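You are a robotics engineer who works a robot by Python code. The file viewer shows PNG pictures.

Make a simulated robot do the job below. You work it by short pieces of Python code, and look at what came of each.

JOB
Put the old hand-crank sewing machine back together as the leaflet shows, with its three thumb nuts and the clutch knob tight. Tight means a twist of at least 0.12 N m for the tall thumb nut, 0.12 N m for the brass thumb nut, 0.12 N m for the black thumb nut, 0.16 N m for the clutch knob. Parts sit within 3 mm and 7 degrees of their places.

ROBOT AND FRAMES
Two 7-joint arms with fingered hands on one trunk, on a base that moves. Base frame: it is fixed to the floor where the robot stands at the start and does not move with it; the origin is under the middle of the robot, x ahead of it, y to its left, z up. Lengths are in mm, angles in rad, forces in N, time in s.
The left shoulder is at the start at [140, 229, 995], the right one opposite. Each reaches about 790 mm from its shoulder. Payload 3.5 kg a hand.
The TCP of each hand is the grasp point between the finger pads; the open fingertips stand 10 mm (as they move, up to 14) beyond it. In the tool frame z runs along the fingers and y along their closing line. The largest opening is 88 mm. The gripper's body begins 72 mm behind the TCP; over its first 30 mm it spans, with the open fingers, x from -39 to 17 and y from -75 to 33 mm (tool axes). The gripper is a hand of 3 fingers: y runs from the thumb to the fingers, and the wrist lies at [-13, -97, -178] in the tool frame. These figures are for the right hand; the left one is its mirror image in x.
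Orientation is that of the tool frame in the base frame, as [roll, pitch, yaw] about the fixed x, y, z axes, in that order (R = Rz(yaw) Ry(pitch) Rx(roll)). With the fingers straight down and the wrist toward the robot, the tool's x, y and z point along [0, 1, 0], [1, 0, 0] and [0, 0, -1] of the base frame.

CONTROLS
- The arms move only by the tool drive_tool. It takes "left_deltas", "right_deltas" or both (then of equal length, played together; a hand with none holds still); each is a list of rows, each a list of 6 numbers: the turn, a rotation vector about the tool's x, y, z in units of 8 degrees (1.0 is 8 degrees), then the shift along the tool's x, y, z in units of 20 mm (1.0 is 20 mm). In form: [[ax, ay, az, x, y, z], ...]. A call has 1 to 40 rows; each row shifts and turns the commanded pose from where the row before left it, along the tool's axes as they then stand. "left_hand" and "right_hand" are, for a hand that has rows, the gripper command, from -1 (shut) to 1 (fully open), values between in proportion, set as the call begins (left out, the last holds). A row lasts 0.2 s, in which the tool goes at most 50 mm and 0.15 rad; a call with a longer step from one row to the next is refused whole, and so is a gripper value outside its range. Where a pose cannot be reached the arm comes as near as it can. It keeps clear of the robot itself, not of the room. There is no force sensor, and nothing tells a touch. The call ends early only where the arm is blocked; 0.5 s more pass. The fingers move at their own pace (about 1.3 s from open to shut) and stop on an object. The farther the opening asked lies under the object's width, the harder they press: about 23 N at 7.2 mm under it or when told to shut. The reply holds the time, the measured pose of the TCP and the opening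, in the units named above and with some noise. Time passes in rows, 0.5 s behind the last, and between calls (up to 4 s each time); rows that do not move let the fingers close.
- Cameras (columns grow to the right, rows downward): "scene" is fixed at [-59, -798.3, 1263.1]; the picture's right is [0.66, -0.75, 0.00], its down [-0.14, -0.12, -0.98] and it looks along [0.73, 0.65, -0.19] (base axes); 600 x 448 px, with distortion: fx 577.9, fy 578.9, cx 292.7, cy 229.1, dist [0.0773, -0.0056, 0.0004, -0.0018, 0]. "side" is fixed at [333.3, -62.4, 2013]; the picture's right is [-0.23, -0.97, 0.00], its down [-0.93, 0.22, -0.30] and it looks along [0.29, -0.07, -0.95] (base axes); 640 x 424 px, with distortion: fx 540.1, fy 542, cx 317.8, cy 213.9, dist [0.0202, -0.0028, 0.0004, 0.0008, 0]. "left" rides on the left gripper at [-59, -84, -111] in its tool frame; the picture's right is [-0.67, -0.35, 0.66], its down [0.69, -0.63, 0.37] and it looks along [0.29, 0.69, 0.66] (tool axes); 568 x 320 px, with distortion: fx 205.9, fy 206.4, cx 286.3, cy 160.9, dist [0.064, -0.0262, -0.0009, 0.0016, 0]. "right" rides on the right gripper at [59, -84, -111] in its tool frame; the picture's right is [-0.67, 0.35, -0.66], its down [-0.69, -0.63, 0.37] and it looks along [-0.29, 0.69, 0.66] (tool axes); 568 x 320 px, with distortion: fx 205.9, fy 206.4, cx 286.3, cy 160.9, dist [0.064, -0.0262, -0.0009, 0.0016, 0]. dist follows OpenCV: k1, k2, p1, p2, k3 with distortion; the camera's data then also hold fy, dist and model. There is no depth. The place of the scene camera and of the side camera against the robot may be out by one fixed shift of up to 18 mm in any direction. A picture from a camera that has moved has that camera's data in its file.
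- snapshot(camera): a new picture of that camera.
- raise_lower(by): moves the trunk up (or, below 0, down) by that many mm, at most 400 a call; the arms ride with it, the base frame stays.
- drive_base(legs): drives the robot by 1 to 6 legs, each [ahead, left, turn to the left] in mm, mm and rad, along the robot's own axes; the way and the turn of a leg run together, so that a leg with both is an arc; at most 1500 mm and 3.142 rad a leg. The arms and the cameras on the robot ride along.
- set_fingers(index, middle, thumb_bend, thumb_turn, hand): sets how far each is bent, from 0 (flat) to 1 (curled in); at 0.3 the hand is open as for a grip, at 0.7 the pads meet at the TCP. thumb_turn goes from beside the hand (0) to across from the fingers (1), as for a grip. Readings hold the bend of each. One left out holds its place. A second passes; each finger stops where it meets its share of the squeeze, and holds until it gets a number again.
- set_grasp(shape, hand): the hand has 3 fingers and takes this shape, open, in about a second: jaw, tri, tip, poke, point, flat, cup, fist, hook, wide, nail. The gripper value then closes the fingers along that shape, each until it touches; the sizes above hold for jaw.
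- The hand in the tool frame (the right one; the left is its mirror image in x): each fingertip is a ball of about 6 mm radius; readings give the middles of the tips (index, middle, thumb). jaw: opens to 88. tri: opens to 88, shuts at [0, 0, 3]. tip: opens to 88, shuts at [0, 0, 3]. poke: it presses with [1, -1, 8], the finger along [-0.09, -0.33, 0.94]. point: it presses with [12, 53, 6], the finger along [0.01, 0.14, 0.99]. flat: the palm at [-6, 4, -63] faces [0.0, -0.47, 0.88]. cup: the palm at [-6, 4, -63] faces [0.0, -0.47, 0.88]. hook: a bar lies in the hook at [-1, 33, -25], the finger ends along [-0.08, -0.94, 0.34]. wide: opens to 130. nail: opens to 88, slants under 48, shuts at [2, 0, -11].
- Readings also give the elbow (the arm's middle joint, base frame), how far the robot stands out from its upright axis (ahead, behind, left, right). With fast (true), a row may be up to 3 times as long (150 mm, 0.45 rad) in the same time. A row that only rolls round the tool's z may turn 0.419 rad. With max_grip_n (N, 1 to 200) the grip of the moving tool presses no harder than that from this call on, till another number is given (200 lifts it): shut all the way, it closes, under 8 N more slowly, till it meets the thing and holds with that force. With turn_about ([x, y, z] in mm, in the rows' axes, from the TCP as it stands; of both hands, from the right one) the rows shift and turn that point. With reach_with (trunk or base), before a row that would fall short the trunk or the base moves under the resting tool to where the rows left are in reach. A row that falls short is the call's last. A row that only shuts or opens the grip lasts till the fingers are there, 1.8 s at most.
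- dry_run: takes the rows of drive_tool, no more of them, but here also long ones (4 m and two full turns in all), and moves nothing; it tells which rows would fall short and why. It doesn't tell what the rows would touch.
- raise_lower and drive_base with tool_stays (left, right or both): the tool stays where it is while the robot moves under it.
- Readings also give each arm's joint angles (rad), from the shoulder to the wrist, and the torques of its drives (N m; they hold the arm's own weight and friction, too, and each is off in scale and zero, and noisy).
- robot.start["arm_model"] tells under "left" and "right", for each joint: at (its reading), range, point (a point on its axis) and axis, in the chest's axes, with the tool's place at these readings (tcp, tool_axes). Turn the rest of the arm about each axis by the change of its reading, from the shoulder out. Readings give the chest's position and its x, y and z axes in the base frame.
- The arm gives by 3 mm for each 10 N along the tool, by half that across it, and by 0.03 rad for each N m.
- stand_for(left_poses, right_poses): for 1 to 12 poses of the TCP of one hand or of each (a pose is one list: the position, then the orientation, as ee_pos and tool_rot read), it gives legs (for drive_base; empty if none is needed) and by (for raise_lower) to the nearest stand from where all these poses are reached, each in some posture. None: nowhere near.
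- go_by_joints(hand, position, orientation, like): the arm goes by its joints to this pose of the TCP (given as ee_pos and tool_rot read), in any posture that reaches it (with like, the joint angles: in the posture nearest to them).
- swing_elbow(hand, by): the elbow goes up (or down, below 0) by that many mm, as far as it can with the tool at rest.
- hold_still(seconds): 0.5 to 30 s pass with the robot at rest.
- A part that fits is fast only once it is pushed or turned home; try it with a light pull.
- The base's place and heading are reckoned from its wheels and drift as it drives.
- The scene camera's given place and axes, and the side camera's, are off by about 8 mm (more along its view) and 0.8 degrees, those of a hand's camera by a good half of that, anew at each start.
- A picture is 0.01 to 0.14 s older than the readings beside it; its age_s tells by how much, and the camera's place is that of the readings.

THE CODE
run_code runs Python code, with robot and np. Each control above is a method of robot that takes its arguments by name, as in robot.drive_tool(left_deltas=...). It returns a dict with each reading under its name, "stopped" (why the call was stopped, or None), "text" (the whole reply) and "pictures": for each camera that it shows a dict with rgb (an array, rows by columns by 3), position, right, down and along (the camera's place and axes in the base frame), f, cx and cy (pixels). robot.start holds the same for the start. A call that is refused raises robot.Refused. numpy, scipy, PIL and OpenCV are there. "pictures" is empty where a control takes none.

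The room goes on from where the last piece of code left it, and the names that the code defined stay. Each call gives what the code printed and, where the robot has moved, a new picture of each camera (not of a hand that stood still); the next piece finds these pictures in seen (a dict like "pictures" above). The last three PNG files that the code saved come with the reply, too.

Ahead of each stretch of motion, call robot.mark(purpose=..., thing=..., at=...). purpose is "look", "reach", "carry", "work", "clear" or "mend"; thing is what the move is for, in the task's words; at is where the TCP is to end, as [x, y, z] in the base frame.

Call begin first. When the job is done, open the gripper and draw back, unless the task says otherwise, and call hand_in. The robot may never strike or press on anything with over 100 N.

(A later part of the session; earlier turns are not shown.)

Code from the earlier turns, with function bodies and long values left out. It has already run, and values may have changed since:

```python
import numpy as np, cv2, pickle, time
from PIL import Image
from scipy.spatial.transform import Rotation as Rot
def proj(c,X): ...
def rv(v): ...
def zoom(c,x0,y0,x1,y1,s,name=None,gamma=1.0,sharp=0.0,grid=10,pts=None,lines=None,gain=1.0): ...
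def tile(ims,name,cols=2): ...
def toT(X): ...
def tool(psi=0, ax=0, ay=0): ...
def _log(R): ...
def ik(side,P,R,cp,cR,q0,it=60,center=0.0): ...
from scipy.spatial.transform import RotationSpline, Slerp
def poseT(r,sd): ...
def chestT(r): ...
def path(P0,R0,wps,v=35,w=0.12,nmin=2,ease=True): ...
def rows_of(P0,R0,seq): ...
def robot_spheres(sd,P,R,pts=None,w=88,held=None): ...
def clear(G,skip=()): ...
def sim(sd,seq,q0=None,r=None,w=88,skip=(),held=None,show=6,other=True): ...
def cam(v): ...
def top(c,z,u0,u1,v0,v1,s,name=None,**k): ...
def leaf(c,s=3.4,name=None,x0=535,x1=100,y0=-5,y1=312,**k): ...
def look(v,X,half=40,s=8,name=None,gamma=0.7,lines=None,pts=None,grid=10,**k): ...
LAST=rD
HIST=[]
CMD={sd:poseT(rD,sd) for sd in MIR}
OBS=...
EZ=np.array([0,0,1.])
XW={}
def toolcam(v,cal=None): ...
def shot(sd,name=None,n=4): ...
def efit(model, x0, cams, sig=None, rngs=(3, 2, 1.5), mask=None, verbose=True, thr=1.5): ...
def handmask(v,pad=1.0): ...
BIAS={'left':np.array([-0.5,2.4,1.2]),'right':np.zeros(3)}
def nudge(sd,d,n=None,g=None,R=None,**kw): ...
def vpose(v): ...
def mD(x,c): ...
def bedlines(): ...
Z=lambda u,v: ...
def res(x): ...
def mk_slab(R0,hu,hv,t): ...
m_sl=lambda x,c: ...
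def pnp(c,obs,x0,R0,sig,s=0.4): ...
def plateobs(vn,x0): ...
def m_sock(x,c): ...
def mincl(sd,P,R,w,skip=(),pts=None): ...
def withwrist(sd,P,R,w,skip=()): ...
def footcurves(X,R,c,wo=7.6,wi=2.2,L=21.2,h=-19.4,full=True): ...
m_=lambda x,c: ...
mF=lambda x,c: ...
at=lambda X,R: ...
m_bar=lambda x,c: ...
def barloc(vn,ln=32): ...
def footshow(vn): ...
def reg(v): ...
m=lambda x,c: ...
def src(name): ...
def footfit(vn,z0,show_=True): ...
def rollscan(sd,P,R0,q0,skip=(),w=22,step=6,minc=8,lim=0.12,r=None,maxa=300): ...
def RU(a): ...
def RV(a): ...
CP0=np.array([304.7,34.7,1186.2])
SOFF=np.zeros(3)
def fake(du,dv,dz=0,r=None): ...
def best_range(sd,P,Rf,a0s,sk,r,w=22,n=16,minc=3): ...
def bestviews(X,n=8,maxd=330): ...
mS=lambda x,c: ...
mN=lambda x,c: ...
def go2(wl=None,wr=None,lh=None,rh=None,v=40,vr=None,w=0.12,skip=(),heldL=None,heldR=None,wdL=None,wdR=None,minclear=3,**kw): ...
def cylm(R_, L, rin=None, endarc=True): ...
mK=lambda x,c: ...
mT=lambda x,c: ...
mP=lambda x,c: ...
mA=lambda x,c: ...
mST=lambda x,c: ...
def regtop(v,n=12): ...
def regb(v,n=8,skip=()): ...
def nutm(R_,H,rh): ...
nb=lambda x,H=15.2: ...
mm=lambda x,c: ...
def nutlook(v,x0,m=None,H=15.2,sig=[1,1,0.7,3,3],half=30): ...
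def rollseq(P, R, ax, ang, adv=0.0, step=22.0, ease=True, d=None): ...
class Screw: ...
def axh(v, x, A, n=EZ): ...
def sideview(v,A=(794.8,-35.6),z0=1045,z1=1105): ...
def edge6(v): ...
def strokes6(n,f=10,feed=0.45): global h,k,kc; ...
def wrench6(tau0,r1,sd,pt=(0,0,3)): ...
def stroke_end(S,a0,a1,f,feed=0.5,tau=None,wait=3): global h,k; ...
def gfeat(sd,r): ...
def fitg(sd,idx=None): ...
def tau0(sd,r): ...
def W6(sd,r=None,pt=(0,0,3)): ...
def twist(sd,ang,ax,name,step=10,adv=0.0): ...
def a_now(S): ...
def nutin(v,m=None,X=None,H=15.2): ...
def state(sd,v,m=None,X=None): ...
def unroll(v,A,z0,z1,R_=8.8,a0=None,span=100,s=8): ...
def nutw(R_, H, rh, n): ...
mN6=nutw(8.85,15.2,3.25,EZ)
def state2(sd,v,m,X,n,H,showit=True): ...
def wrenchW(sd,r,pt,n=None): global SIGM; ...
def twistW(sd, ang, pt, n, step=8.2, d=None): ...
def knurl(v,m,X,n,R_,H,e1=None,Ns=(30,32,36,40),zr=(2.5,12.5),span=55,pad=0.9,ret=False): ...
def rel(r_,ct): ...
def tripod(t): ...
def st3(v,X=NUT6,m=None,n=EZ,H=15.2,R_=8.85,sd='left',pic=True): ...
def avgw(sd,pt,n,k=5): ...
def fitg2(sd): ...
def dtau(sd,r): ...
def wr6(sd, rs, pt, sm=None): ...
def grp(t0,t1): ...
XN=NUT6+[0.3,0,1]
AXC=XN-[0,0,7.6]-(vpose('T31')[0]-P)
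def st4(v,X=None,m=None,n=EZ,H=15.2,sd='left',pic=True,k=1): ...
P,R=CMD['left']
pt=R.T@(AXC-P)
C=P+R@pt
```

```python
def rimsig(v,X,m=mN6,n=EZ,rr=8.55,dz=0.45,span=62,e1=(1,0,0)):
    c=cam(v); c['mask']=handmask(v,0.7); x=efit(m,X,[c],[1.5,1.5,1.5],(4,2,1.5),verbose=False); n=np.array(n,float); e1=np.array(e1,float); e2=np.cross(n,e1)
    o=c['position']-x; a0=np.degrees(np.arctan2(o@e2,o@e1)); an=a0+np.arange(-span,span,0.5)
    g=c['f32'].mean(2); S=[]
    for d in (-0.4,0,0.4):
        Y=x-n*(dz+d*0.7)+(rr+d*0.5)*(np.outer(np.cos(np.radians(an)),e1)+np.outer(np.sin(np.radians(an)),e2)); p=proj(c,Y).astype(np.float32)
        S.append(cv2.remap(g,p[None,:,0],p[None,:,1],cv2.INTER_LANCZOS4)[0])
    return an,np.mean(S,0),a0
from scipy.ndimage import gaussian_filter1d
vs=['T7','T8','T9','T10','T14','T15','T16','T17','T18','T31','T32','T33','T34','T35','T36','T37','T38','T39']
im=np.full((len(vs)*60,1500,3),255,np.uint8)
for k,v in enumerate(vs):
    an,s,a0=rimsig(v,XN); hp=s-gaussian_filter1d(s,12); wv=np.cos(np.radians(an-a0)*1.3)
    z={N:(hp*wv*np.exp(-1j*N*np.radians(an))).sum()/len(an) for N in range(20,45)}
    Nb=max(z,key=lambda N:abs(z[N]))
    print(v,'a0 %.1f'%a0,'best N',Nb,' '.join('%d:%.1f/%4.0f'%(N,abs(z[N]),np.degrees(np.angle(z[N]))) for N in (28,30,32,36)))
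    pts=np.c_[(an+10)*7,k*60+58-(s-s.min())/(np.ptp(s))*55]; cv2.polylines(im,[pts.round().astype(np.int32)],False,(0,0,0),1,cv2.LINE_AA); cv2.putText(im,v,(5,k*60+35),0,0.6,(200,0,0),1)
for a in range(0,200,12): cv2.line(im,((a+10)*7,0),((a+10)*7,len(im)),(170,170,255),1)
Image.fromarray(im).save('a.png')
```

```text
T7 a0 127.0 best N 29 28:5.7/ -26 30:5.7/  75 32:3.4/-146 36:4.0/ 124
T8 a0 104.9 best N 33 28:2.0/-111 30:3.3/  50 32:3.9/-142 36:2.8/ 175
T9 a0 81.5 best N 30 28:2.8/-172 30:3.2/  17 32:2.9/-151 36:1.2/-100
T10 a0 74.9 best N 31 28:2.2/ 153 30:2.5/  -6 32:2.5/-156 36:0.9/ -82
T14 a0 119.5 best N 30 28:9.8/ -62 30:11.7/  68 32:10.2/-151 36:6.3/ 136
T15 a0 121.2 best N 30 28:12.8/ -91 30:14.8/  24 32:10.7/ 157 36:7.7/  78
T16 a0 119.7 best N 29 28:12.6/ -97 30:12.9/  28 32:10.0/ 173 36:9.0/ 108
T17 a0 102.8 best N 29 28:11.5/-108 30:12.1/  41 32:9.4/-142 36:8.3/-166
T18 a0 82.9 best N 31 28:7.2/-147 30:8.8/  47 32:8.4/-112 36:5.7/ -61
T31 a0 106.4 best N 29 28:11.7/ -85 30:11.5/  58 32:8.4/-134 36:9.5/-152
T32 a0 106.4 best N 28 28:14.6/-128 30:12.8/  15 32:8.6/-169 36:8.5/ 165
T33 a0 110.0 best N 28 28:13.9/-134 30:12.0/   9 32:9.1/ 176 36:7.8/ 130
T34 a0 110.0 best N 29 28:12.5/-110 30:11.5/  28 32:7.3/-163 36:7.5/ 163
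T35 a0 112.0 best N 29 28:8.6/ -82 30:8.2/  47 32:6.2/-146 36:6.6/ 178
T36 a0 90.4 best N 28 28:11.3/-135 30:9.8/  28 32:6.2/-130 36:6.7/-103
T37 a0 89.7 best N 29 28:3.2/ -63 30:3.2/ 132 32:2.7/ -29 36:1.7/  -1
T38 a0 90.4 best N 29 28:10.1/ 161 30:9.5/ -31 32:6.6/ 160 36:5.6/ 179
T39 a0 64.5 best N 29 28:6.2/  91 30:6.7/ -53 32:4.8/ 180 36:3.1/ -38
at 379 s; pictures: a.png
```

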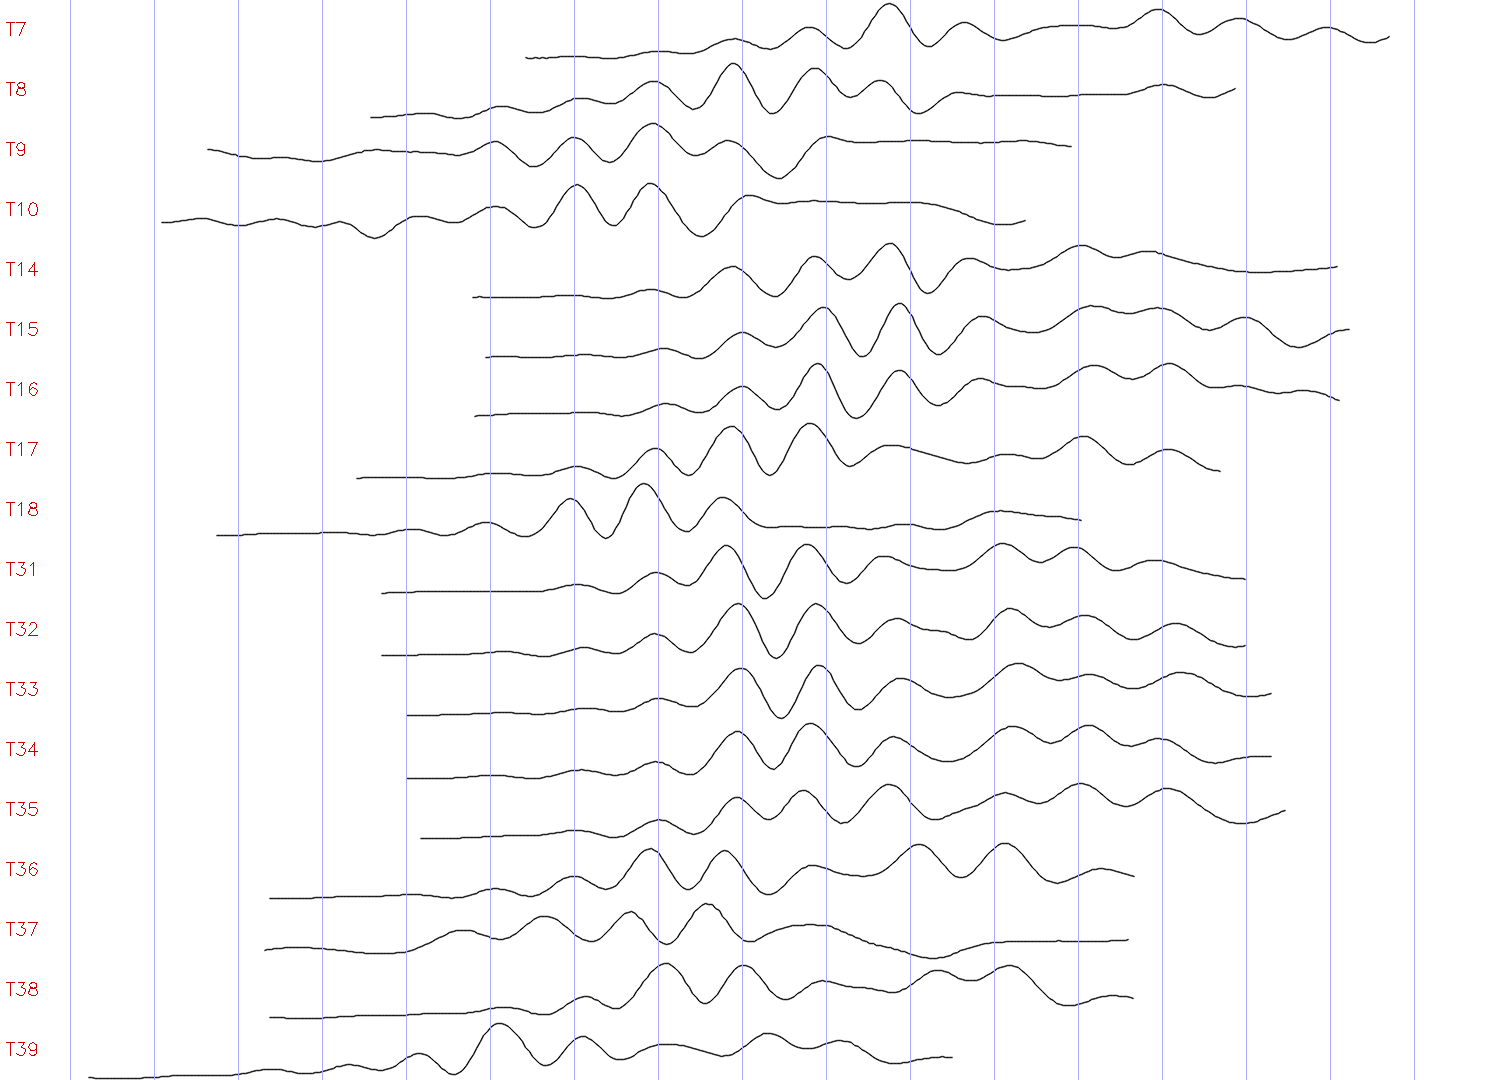

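```python
e=np.array([160,0,260.]); e/=np.linalg.norm(e)
def lp(v_,s_): return np.array([857,v_,778])+e*s_
print('p7',bestviews(lp(265,135),6,500)); print('p8',bestviews(lp(160,135),6,500)); print('p9',bestviews(lp(480,45),6,500)); print('p10',bestviews(lp(370,45),6,500))
for n,X in dict(dA=(647.6,505.5,790),dB=(717.7,399.1,790),spr=(640,178,795),bn=(635.8,602.7,794),tens=(735,-85.5,1024)).items(): print(n,bestviews(X,10))
```

```text
p7 [(187, 'L96', 12, 8), (188, 'L97', 13, 6), (197, 'L98', 15, 17), (201, 'L95', 16, 25), (227, 'LA', -8, 54), (277, 'L16', 0, -1)]
p8 [(257, 'LA', -43, 46), (445, 'L123', 62, 44), (446, 'L116', 62, 44), (446, 'L117', 62, 43), (446, 'L119', 62, 43), (446, 'L120', 62, 43)]
p9 [(186, 'L104', 48, 30), (186, 'L105', 48, 30), (186, 'L107', 48, 30), (187, 'L108', 47, 29), (187, 'L109', 47, 29), (192, 'L30', -14, 32)]
p10 [(160, 'L106', 6, 46), (168, 'L110', 7, 48), (244, 'LB', -34, 52), (303, 'L3', -7, 31), (324, 'L92', -26, 17), (324, 'L93', -26, 17)]
dA [(121, 'L40', 176, 18), (124, 'L41', 176, 18), (128, 'L92', -1, 69), (128, 'L93', -1, 69), (129, 'L39', 174, 25), (153, 'L91', 2, 72), (155, 'L38', 139, 64), (164, 'L6', 37, 51), (213, 'L3', 77, 60), (222, 'L108', 130, 32)]
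dB [(181, 'L71', 111, 47), (182, 'L70', 111, 47), (187, 'L5', -16, 31), (192, 'L4', -15, 33), (197, 'L69', 111, 51), (198, 'L92', -43, 37), (198, 'L93', -43, 37), (203, 'L6', -16, 39), (207, 'L3', -2, 63), (214, 'L91', -42, 43)]
spr [(173, 'L24', -41, 33), (178, 'L23', -42, 38)]
bn [(167, 'L40', 140, 12), (171, 'L41', 141, 12), (176, 'L39', 140, 17), (206, 'L38', 114, 41)]
tens [(162, 'L102', 66, 84), (186, 'L101', 61, 85), (189, 'L122', -65, 67), (190, 'T3', -66, 67), (191, 'L125', -65, 67), (191, 'T0', -66, 67), (191, 'T23', -52, 74), (192, 'T26', -52, 73), (193, 'L100', 62, 86), (193, 'T24', -53, 74)]
at 379 s; pictures: none, as the robot has not moved
```

```python
a=leaf('L96',7,None,x0=325,x1=205,y0=80,y1=195,auto=True,gamma=0.9,sharp=0.6); b=leaf('L98',7,None,x0=325,x1=205,y0=80,y1=195,auto=True,gamma=0.9,sharp=0.6)
tile([a,b],'a.png',2)
leaf('LA',3.6,'b.png',auto=True,gamma=0.9,sharp=0.5);
```

```text
at 379 s; pictures: a.png, b.png
```

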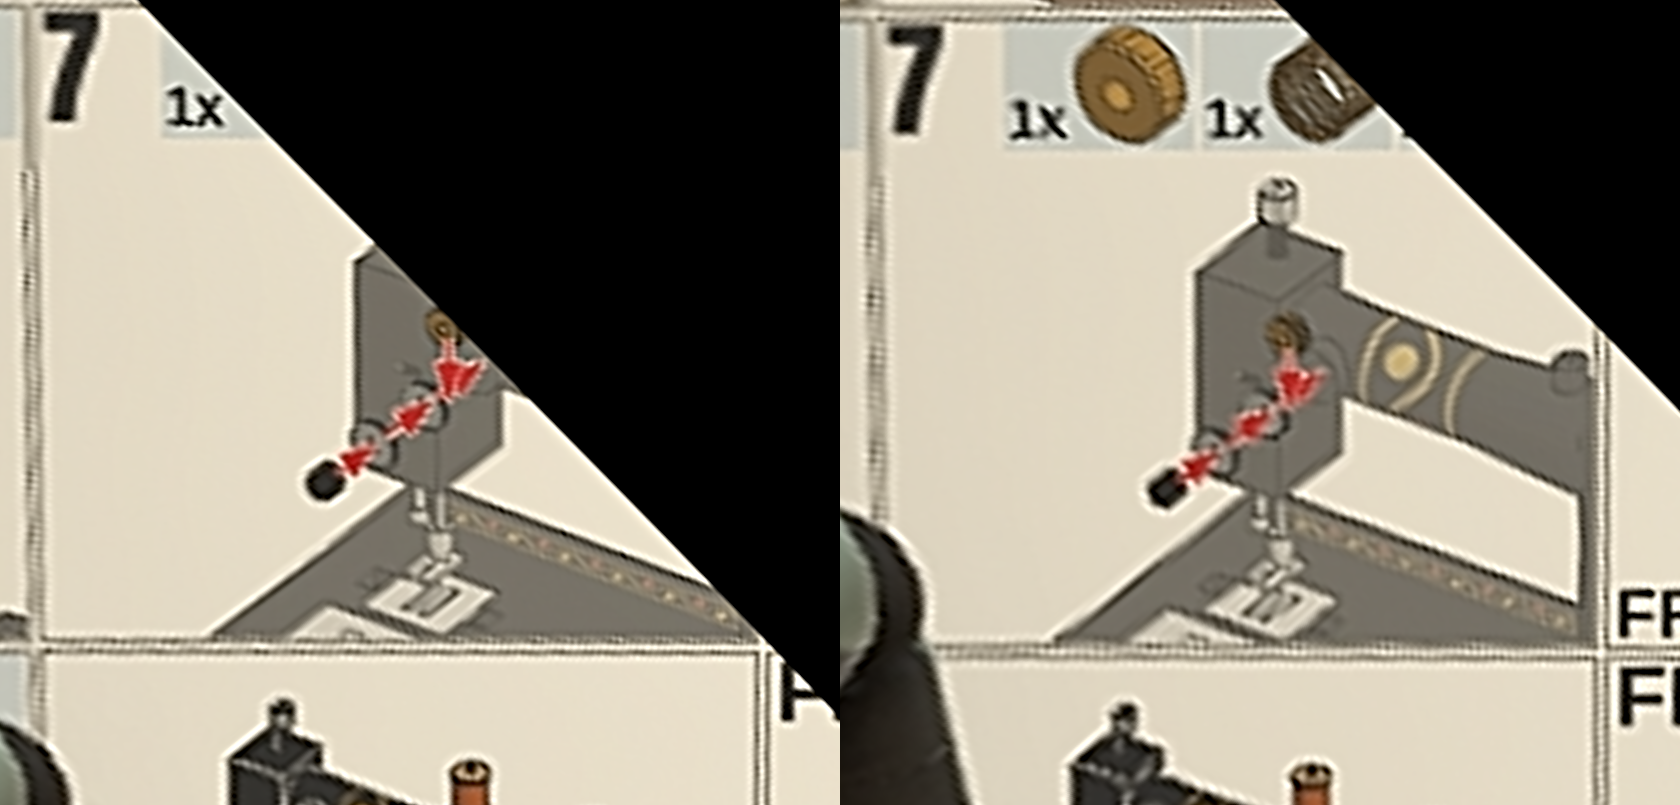

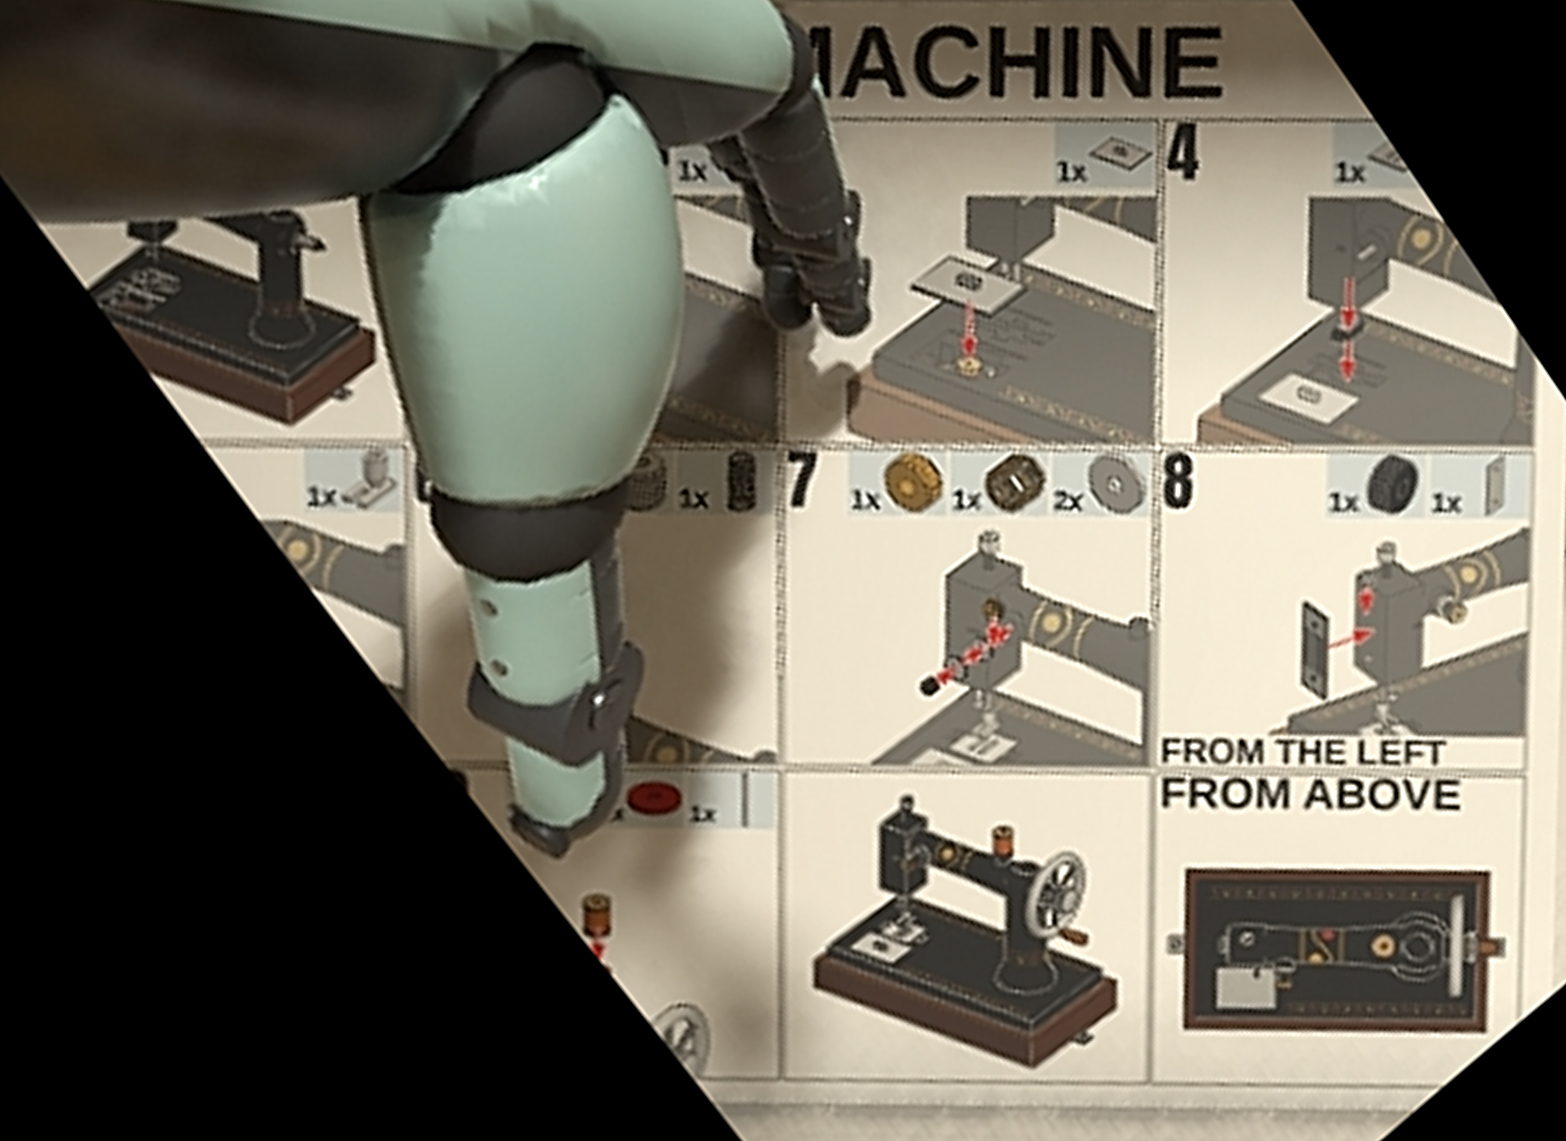

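```python
ims=[]
for v,X in [('L40',(647.6,505.5,790)),('L92',(647.6,505.5,790)),('L38',(647.6,505.5,790)),('L71',(717.7,399.1,790)),('L5',(717.7,399.1,790)),('L92',(717.7,399.1,790)),('L24',(640,178,795)),('L23',(640,178,795)),('L40',(635.8,602.7,794)),('L38',(635.8,602.7,794))]:
    o=look(v,X,32,6,None,0.7,sharp=0.5); cv2.putText(o,v,(30,50),0,0.7,(255,255,0),2); ims.append(o)
for v in ('L122','T23','T28','T30','L102'):
    o=look(v,(742,-85.5,1024),40,4.8,None,0.55,sharp=0.5); cv2.putText(o,v,(30,50),0,0.7,(255,255,0),2); ims.append(o)
tile(ims,'a.png',5)
```

```text
at 379 s; pictures: a.png
```

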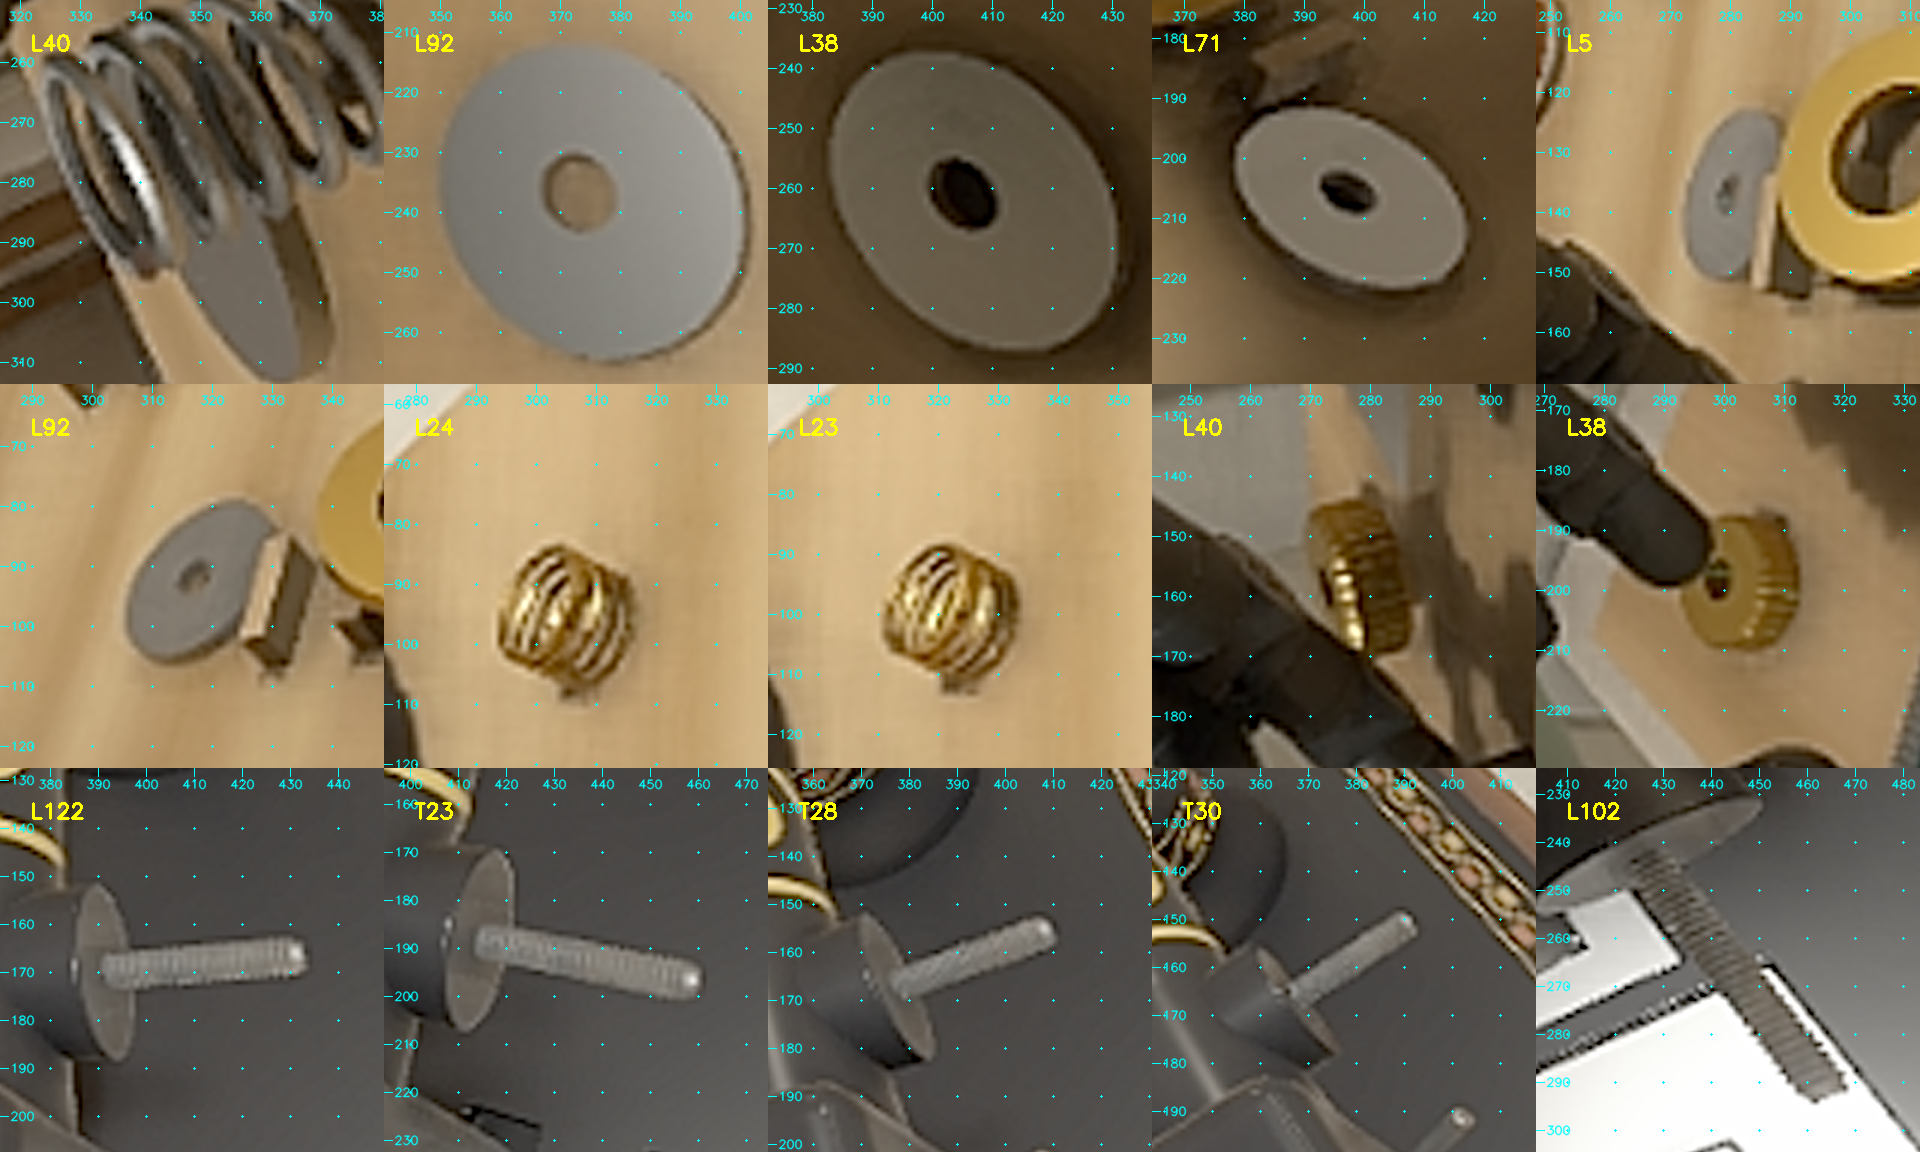

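```python
import time
print(CP0,chestT(LAST)[0].round(), list(OBS.keys()))
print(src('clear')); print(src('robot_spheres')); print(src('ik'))
```

```text
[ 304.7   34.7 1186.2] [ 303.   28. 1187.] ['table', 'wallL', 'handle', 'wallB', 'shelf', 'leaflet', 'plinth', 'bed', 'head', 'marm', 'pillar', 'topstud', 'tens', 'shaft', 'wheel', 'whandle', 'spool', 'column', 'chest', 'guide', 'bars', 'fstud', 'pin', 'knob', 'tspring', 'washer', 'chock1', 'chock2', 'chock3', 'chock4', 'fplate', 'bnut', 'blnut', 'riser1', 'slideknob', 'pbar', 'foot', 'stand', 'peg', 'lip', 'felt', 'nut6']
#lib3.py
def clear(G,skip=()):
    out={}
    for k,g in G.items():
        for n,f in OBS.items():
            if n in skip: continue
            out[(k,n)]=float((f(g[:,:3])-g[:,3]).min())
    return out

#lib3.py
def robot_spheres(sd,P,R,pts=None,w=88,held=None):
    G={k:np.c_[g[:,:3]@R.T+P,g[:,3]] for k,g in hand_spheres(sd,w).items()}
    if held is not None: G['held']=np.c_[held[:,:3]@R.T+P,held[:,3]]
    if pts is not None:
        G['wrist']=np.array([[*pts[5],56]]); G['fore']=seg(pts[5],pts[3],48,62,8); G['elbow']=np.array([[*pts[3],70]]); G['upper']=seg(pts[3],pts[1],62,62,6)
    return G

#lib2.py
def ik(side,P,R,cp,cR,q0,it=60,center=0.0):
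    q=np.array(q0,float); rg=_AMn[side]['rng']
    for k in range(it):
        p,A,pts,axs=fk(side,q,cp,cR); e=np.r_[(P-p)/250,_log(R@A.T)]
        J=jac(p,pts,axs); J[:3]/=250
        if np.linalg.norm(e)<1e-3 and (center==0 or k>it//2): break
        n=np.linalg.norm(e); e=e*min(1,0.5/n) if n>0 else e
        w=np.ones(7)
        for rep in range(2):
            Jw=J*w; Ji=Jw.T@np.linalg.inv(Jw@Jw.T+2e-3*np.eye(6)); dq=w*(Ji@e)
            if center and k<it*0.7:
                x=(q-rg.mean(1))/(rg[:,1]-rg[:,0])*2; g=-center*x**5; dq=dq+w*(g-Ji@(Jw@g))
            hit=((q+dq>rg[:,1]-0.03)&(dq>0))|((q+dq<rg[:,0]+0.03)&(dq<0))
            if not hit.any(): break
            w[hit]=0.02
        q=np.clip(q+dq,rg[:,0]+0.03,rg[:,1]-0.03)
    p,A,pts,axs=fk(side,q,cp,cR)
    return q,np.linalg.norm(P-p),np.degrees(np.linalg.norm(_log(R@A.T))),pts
at 379 s; pictures: none, as the robot has not moved
```

```python
t0=time.time()
def pickrange(P,r,psis=range(-150,91,30),skip=()):
    cp,cR=chestT(r); ok=[]
    for ps in psis:
        best=None
        for q0 in ([0.8,0.6,-0.6,1.0,1.6,-1.0,1.0],[1.0,0.8,-1.0,1.0,2.0,-1.2,-0.5],[0.6,0.5,-0.3,1.0,-1.5,1.0,-1.0]):
            q,e,ea,pts=ik('left',np.array(P,float),tool(ps),cp,cR,q0,50,0.05)
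            if e+ea<1 and q[3]>0.3:
                cl=clear(robot_spheres('left',np.array(P,float),tool(ps),pts,40),skip); cl={k:v for k,v in cl.items() if k[0] in('wrist','fore','elbow','upper','cam','body') and k!=('upper','chest')}
                if min(cl.values())>8: best=q
        if best is not None: ok.append(ps)
    return ok
for du,dv,dz in [(0,0,0),(0,0,-80),(-20,-70,0),(-20,-70,-80),(-30,-140,0),(-30,-140,-80),(-30,-200,-80)]:
    r=fake(du,dv,dz)
    b=best_range('left',np.array([733,-85.5,1024.]),RU,[-60,60],('tens',),r,n=8)
    print((du,dv,dz),'stud',b[0][:5] if b else None,'| dA',pickrange((647.6,505.5,793),r),'nut',pickrange((635.8,602.7,796),r),'fp',pickrange((798,455,800),r),'bl',pickrange((824.5,307.5,797),r),round(time.time()-t0))
SOFF[:]=0
```

```text
(0, 0, 0) stud None | dA [-150, -120, -30, 0, 30, 60, 90] nut [60, 90] fp [-90, -60, -30, 0, 30, 60, 90] bl [-120, -90, -60, -30, 0, 30, 60, 90] 3
(0, 0, -80) stud None | dA [-150, -30, 0, 30, 60, 90] nut [60, 90] fp [-150, -120, -90, -60, -30, 0, 30, 60, 90] bl [-120, -90, -60, -30, 0, 30, 60, 90] 6
(-20, -70, 0) stud (110, -100, 10, "('fore', 'column')", "('elbow', 'column')") | dA [-150, -120, -90, -60, -30, 0, 30, 60, 90] nut [30, 60, 90] fp [-60, -30, 0, 30, 60, 90] bl [-90, -60, -30, 0, 30, 60, 90] 8
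(-20, -70, -80) stud (280, -140, 140, "('fore', 'column')", 'ik') | dA [-150, -120, -90, -60, -30, 0, 30, 60, 90] nut [30, 60, 90] fp [-60, -30, 0, 30, 60, 90] bl [-120, -90, -60, -30, 0, 30, 60, 90] 12
(-30, -140, 0) stud (140, -110, 30, "('fore', 'column')", "('elbow', 'column')") | dA [-60, -30, 0, 30, 60, 90] nut [30, 60, 90] fp [-30, 0, 30, 60, 90] bl [-60, -30, 0, 30, 60, 90] 14
(-30, -140, -80) stud (100, -110, -10, "('fore', 'column')", 'jump') | dA [-60, -30, 0, 30, 60, 90] nut [30, 60, 90] fp [-30, 0, 30, 60, 90] bl [-60, -30, 0, 30, 60, 90] 17
(-30, -200, -80) stud None | dA [-30, 0, 30, 60, 90] nut [30, 60, 90] fp [0, 30, 60, 90] bl [-60, -30, 0, 30, 60, 90] 19
at 379 s; pictures: none, as the robot has not moved
```

```python
def dry(sd,wps,sh=(0,0,0),start=None,full=False):
    # wps: poses in T; sh: supposed shift of the stand
    P0,R0=CMD[sd]; rows=[]
    for P,R in wps:
        P=np.array(P,float)-sh; rows.append(np.r_[np.degrees(_log(R0.T@R))/8,R0.T@(P-P0)/20].tolist()); P0,R0=P,R
    d=robot.dry_run(**{sd+'_deltas':rows}); return d if full else d['text']
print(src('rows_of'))
TS=np.array([733,-85.5,1024.])
for sh in [(0,0,0),(-20,-70,-80)]:
    w=[((760,60,1150),tool(-30,0,-40)),((690,100,1080),RU(-60)),(TS,RU(-60))]+[(TS,RU(a)) for a in (-80,-100,-120,-140,-120,-90,-60,-30,0,30,60,90,120,140)]
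    d=dry('left',w,np.array(sh),full=True); print(sh,d['text']); print({k:v for k,v in d.items() if k not in('text','pictures')})
```

```text
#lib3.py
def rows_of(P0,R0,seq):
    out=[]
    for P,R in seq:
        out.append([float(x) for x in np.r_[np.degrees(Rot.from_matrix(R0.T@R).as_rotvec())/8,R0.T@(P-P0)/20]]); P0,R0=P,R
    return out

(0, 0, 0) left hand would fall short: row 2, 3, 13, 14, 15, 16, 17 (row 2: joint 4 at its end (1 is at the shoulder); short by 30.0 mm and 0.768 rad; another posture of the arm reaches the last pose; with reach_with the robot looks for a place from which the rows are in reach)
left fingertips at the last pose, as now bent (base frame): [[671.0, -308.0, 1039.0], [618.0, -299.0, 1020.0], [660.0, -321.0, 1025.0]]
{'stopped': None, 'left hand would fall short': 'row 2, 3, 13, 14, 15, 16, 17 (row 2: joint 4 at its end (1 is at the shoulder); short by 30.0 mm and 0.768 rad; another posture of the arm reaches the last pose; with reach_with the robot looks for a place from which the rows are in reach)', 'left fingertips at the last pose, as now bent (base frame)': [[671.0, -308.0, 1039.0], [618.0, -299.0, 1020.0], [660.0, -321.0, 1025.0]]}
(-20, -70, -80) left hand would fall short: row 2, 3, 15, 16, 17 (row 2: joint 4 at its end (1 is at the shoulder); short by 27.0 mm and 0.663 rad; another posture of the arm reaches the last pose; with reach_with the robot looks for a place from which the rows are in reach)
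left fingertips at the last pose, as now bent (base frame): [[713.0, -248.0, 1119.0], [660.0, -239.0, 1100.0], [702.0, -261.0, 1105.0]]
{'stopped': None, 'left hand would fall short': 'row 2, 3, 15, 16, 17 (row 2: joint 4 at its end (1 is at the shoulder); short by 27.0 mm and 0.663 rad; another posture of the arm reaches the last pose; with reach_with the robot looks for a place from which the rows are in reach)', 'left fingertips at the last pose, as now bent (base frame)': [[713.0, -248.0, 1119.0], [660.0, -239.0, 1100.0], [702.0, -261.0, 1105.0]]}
at 379 s; pictures: scene, side
```

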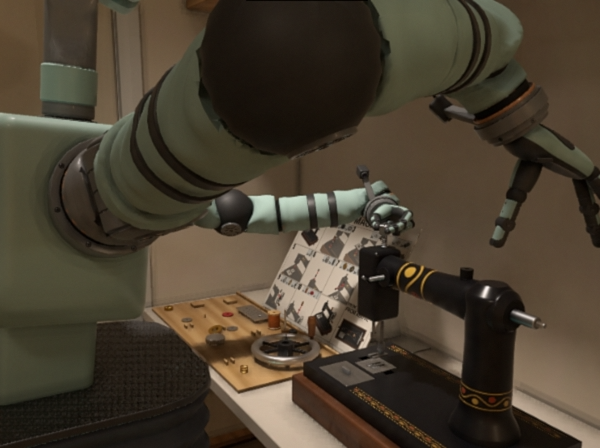

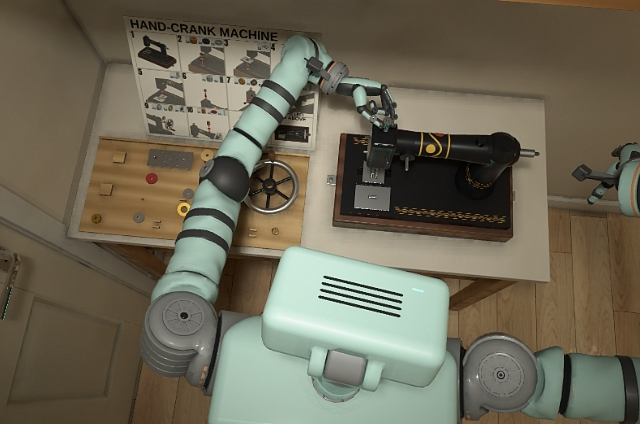

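```python
import re
def shorts(t):
    m=re.search(r'fall short: row ([\d, ]+)',t); return [int(x) for x in re.findall(r'\d+',m.group(1))] if m else []
def rollrange(sd,P,Rf,a0,pre,sh,lo=-200,hi=200,st=20):
    out=[]
    for sg,lim in ((-1,lo),(1,hi)):
        A=list(range(a0,lim+sg,sg*st)); t=dry(sd,pre+[(P,Rf(a)) for a in A],np.array(sh)); s=[k-len(pre)-1 for k in shorts(t) if k>len(pre)]
        out.append(A[-1] if not s else (A[s[0]-1] if s[0]>0 else None))
    return out
pre=[((780,20,1140),tool(-30,0,-40)),((790,-20,1090),RU(-60))]
for dz in (0,-60,-120):
    for du in (0,-40,-80,-120):
        print(dz,du,[(dv,rollrange('left',TS,RU,-60,pre,(du,dv,dz))) for dv in (0,-50,-100,-150,-200)])
```

```text
0 0 [(0, [-200, 40]), (-50, [-200, 60]), (-100, [-200, 40]), (-150, [-200, 140]), (-200, [-200, 140])]
0 -40 [(0, [-200, 40]), (-50, [-200, 60]), (-100, [-140, 160]), (-150, [-200, 160]), (-200, [-200, 160])]
0 -80 [(0, [-200, 60]), (-50, [-200, 180]), (-100, [-140, 180]), (-150, [-200, 180]), (-200, [-200, 180])]
0 -120 [(0, [-200, 60]), (-50, [-200, 200]), (-100, [-200, 200]), (-150, [-200, 200]), (-200, [-200, 200])]
-60 0 [(0, [-200, 40]), (-50, [-200, 60]), (-100, [-200, 60]), (-150, [-140, 80]), (-200, [None, None])]
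-60 -40 [(0, [-200, 40]), (-50, [-200, 60]), (-100, [-200, 80]), (-150, [-200, 140]), (-200, [-200, 140])]
-60 -80 [(0, [-200, 60]), (-50, [-200, 80]), (-100, [-140, 80]), (-150, [-200, 160]), (-200, [-200, 180])]
-60 -120 [(0, [-200, 180]), (-50, [-120, 200]), (-100, [-200, 200]), (-150, [-200, 200]), (-200, [-200, 200])]
-120 0 [(0, [-200, 20]), (-50, [-200, 40]), (-100, [-200, 60]), (-150, [-60, -40]), (-200, [None, None])]
-120 -40 [(0, [-200, 40]), (-50, [-200, 60]), (-100, [-200, 80]), (-150, [-200, 80]), (-200, [-160, 100])]
-120 -80 [(0, [-200, 60]), (-50, [-200, 60]), (-100, [-140, 80]), (-150, [-140, 100]), (-200, [-200, 120])]
-120 -120 [(0, [-200, 180]), (-50, [-200, 100]), (-100, [-200, 100]), (-150, [-140, 120]), (-200, [-200, 200])]
at 379 s; pictures: scene, side
```

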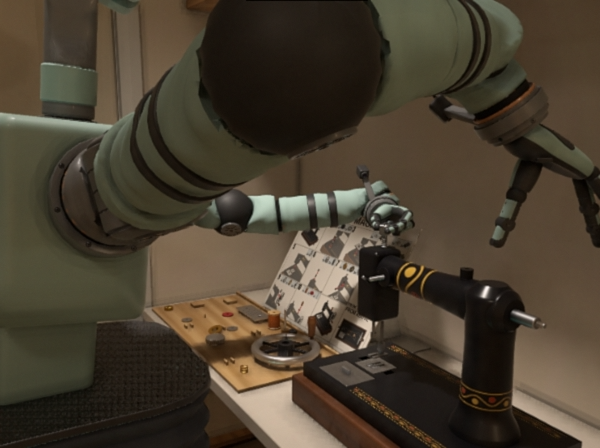

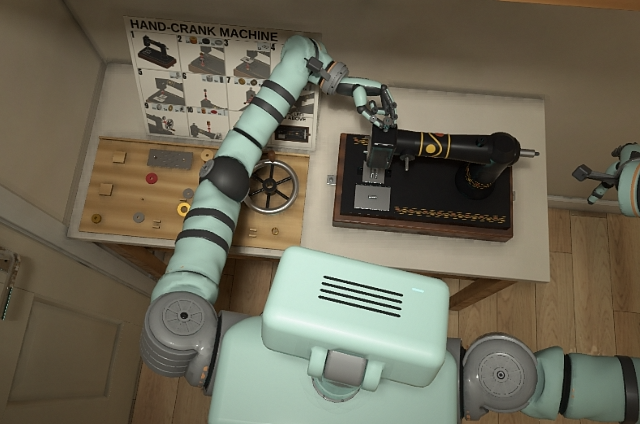

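```python
DA=np.array(XW['discA']); DB=np.array(XW['discB']); print(DA,DB)
Pc,Rc=CMD['left']; Pa=vpose('T39')[0]; BIAS['left']=np.array([-2.2,0.6,1.8])
Rt=tool(-30); sl=Slerp([0,1],Rot.from_matrix([Rc,Rt]))
P0=Pa-BIAS['left']
wps=[(Pa+[0,3,28],sl(0.06).as_matrix()),(np.array([755,130,1095]),sl(0.45).as_matrix()),(np.array([675,430,940]),sl(0.92).as_matrix()),(DA+[0,0,55],Rt)]
s_=[(0.5*(Pc+P0),Rc),(P0,Rc),(P0,Rc),(P0,Rc)]+path(P0,Rc,[(P-BIAS['left'],R) for P,R in wps],v=42,w=0.13)
q,wo,Q=sim('left',[(P+BIAS['left'],R) for P,R in s_[4:]],w=56,skip=('topstud',),show=8); print(len(s_))
print(robot.dry_run(left_deltas=rows_of(*CMD['left'],s_))['text'][:300])
```

```text
[647.47 505.49 790.51] [717.73 399.02 790.51]
left 18 rows ikerr 0.1 q [-0.22  0.8   0.45  1.8   1.73 -1.49 -0.3 ] elbow [294. 493. 990.] | upper/chest 6@0, tips/nut6 12@1, fingers/nut6 14@1, fore/handle 18@17, elbow/handle 20@12, upper/handle 28@12, wrist/handle 34@17, tips/peg 41@17
22
every row is in reach
left fingertips at the last pose, as now bent (base frame): [[791.0, 253.0, 841.0], [782.0, 272.0, 894.0], [775.0, 266.0, 847.0]]
at 379 s; pictures: scene, side
```

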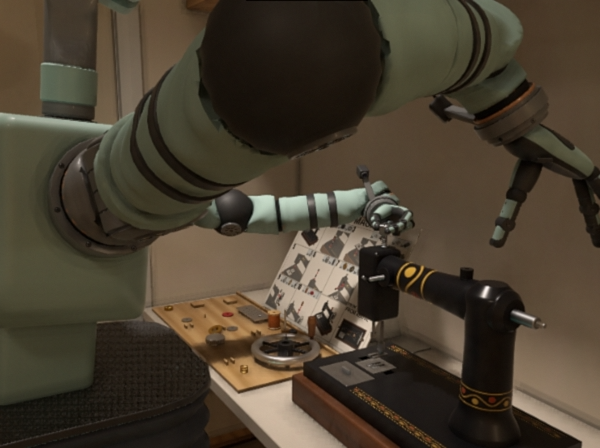

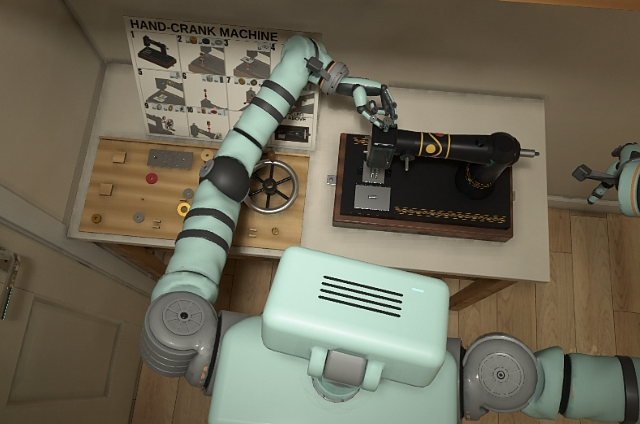

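```python
for r in HIST:
    P,R=poseT(r,'left')
    if P[1]>440 and r['clock']>60: print(r['clock'],P.round(),'psi %.0f'%np.degrees(np.arctan2(R[1,1],R[0,1])),toT(np.array(r['left_elbow'])).round(),np.round(r['left_joint angles'],1)) if np.random.rand()<0.35 else None
for ps in (0,20,40):
    Rt=tool(ps); sl=Slerp([0,1],Rot.from_matrix([Rc,Rt]))
    wps=[(Pa+[0,3,28],sl(0.06).as_matrix()),(np.array([765,130,1095]),sl(0.45).as_matrix()),(np.array([690,420,940]),sl(0.92).as_matrix()),(DA+[0,0,55],Rt),(DA,Rt)]
    s_=path(P0,Rc,[(P-BIAS['left'],R) for P,R in wps],v=42,w=0.13)
    q,wo,Q=sim('left',[(P+BIAS['left'],R) for P,R in s_],w=40,skip=('topstud','table'),show=6)
```

```text
77.2 [793. 577. 810.] psi 0 [ 417.  507. 1001.] [ 0.2  0.9  0.1  1.3  1.3 -1.1  0.1]
79.7 [793. 576. 828.] psi 0 [ 416.  510. 1003.] [ 0.2  0.9  0.2  1.3  1.3 -1.2  0.1]
102.8 [639. 550. 797.] psi 97 [508. 353. 935.] [ 0.5  0.3  0.5  1.2  0.2 -2.7  1.9]
196.1 [693. 499. 829.] psi -40 [ 403.  574. 1191.] [ 0.3  1.7 -0.9  1.7  2.6 -0.5 -1.1]
197.4 [692. 504. 802.] psi -40 [ 406.  572. 1167.] [ 0.3  1.6 -0.9  1.6  2.6 -0.5 -1.2]
227.5 [754. 448. 818.] psi 62 [ 513.  530. 1152.] [ 1.   1.3 -1.4  1.9  1.2 -1.6  2.7]
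231.9 [756. 449. 802.] psi 62 [ 519.  526. 1141.] [ 0.9  1.3 -1.4  1.8  1.1 -1.6  2.6]
233.8 [752. 451. 800.] psi 62 [ 516.  532. 1139.] [ 0.9  1.3 -1.4  1.8  1.1 -1.6  2.7]
left 20 rows ikerr 0.1 q [-0.37  1.02  0.1   1.87  1.12 -0.84  0.39] elbow [ 273.  525. 1043.] | fingers/peg 2@19, upper/chest 6@0, tips/nut6 11@0, tips/peg 11@19, fingers/nut6 12@0, fingers/chock2 27@19
left 21 rows ikerr 0.2 q [-0.25  1.44 -0.37  1.96  0.56 -0.78  1.57] elbow [ 333.  565. 1136.] | upper/chest 6@0, fingers/peg 7@20, tips/nut6 9@0, fingers/nut6 10@0, tips/peg 14@20, fingers/chock2 18@20
left 22 rows ikerr 0.1 q [ 0.12  1.55 -0.82  2.03  0.6  -1.09  2.2 ] elbow [ 383.  566. 1160.] | upper/chest 6@0, tips/nut6 7@0, fingers/nut6 8@0, fingers/chock2 10@21, tips/chock2 11@21, fingers/peg 18@21
at 379 s; pictures: none, as the robot has not moved
```

```python
ims=[top(v,790,620,770,350,540,4.6,None,auto=True,gamma=0.8,grid=20) for v in ('L3','L92','L71','L108')]
tile(ims,'a.png',2)
for ps in range(-130,-40,15):
    cl=clear(robot_spheres('left',DB+[0,0,2],tool(ps),None,36),('table',)); print(ps,[(k,round(v)) for k,v in sorted(cl.items(),key=lambda kv:kv[1])[:4]])
```

```text
-130 [(('fingers', 'washer'), 7), (('tips', 'washer'), 9), (('tips', 'chock4'), 13), (('fingers', 'chock4'), 15)]
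-115 [(('fingers', 'washer'), 15), (('tips', 'washer'), 16), (('tips', 'chock4'), 17), (('fingers', 'chock4'), 18)]
-100 [(('tips', 'chock4'), 13), (('fingers', 'chock4'), 13), (('tips', 'washer'), 21), (('fingers', 'washer'), 22)]
-85 [(('fingers', 'chock4'), 7), (('tips', 'chock4'), 7), (('fingers', 'chock1'), 20), (('fingers', 'washer'), 20)]
-70 [(('tips', 'chock4'), 1), (('fingers', 'chock4'), 1), (('fingers', 'washer'), 14), (('tips', 'washer'), 15)]
-55 [(('tips', 'chock4'), -6), (('fingers', 'chock4'), -4), (('fingers', 'washer'), 7), (('tips', 'washer'), 8)]
at 379 s; pictures: a.png
```

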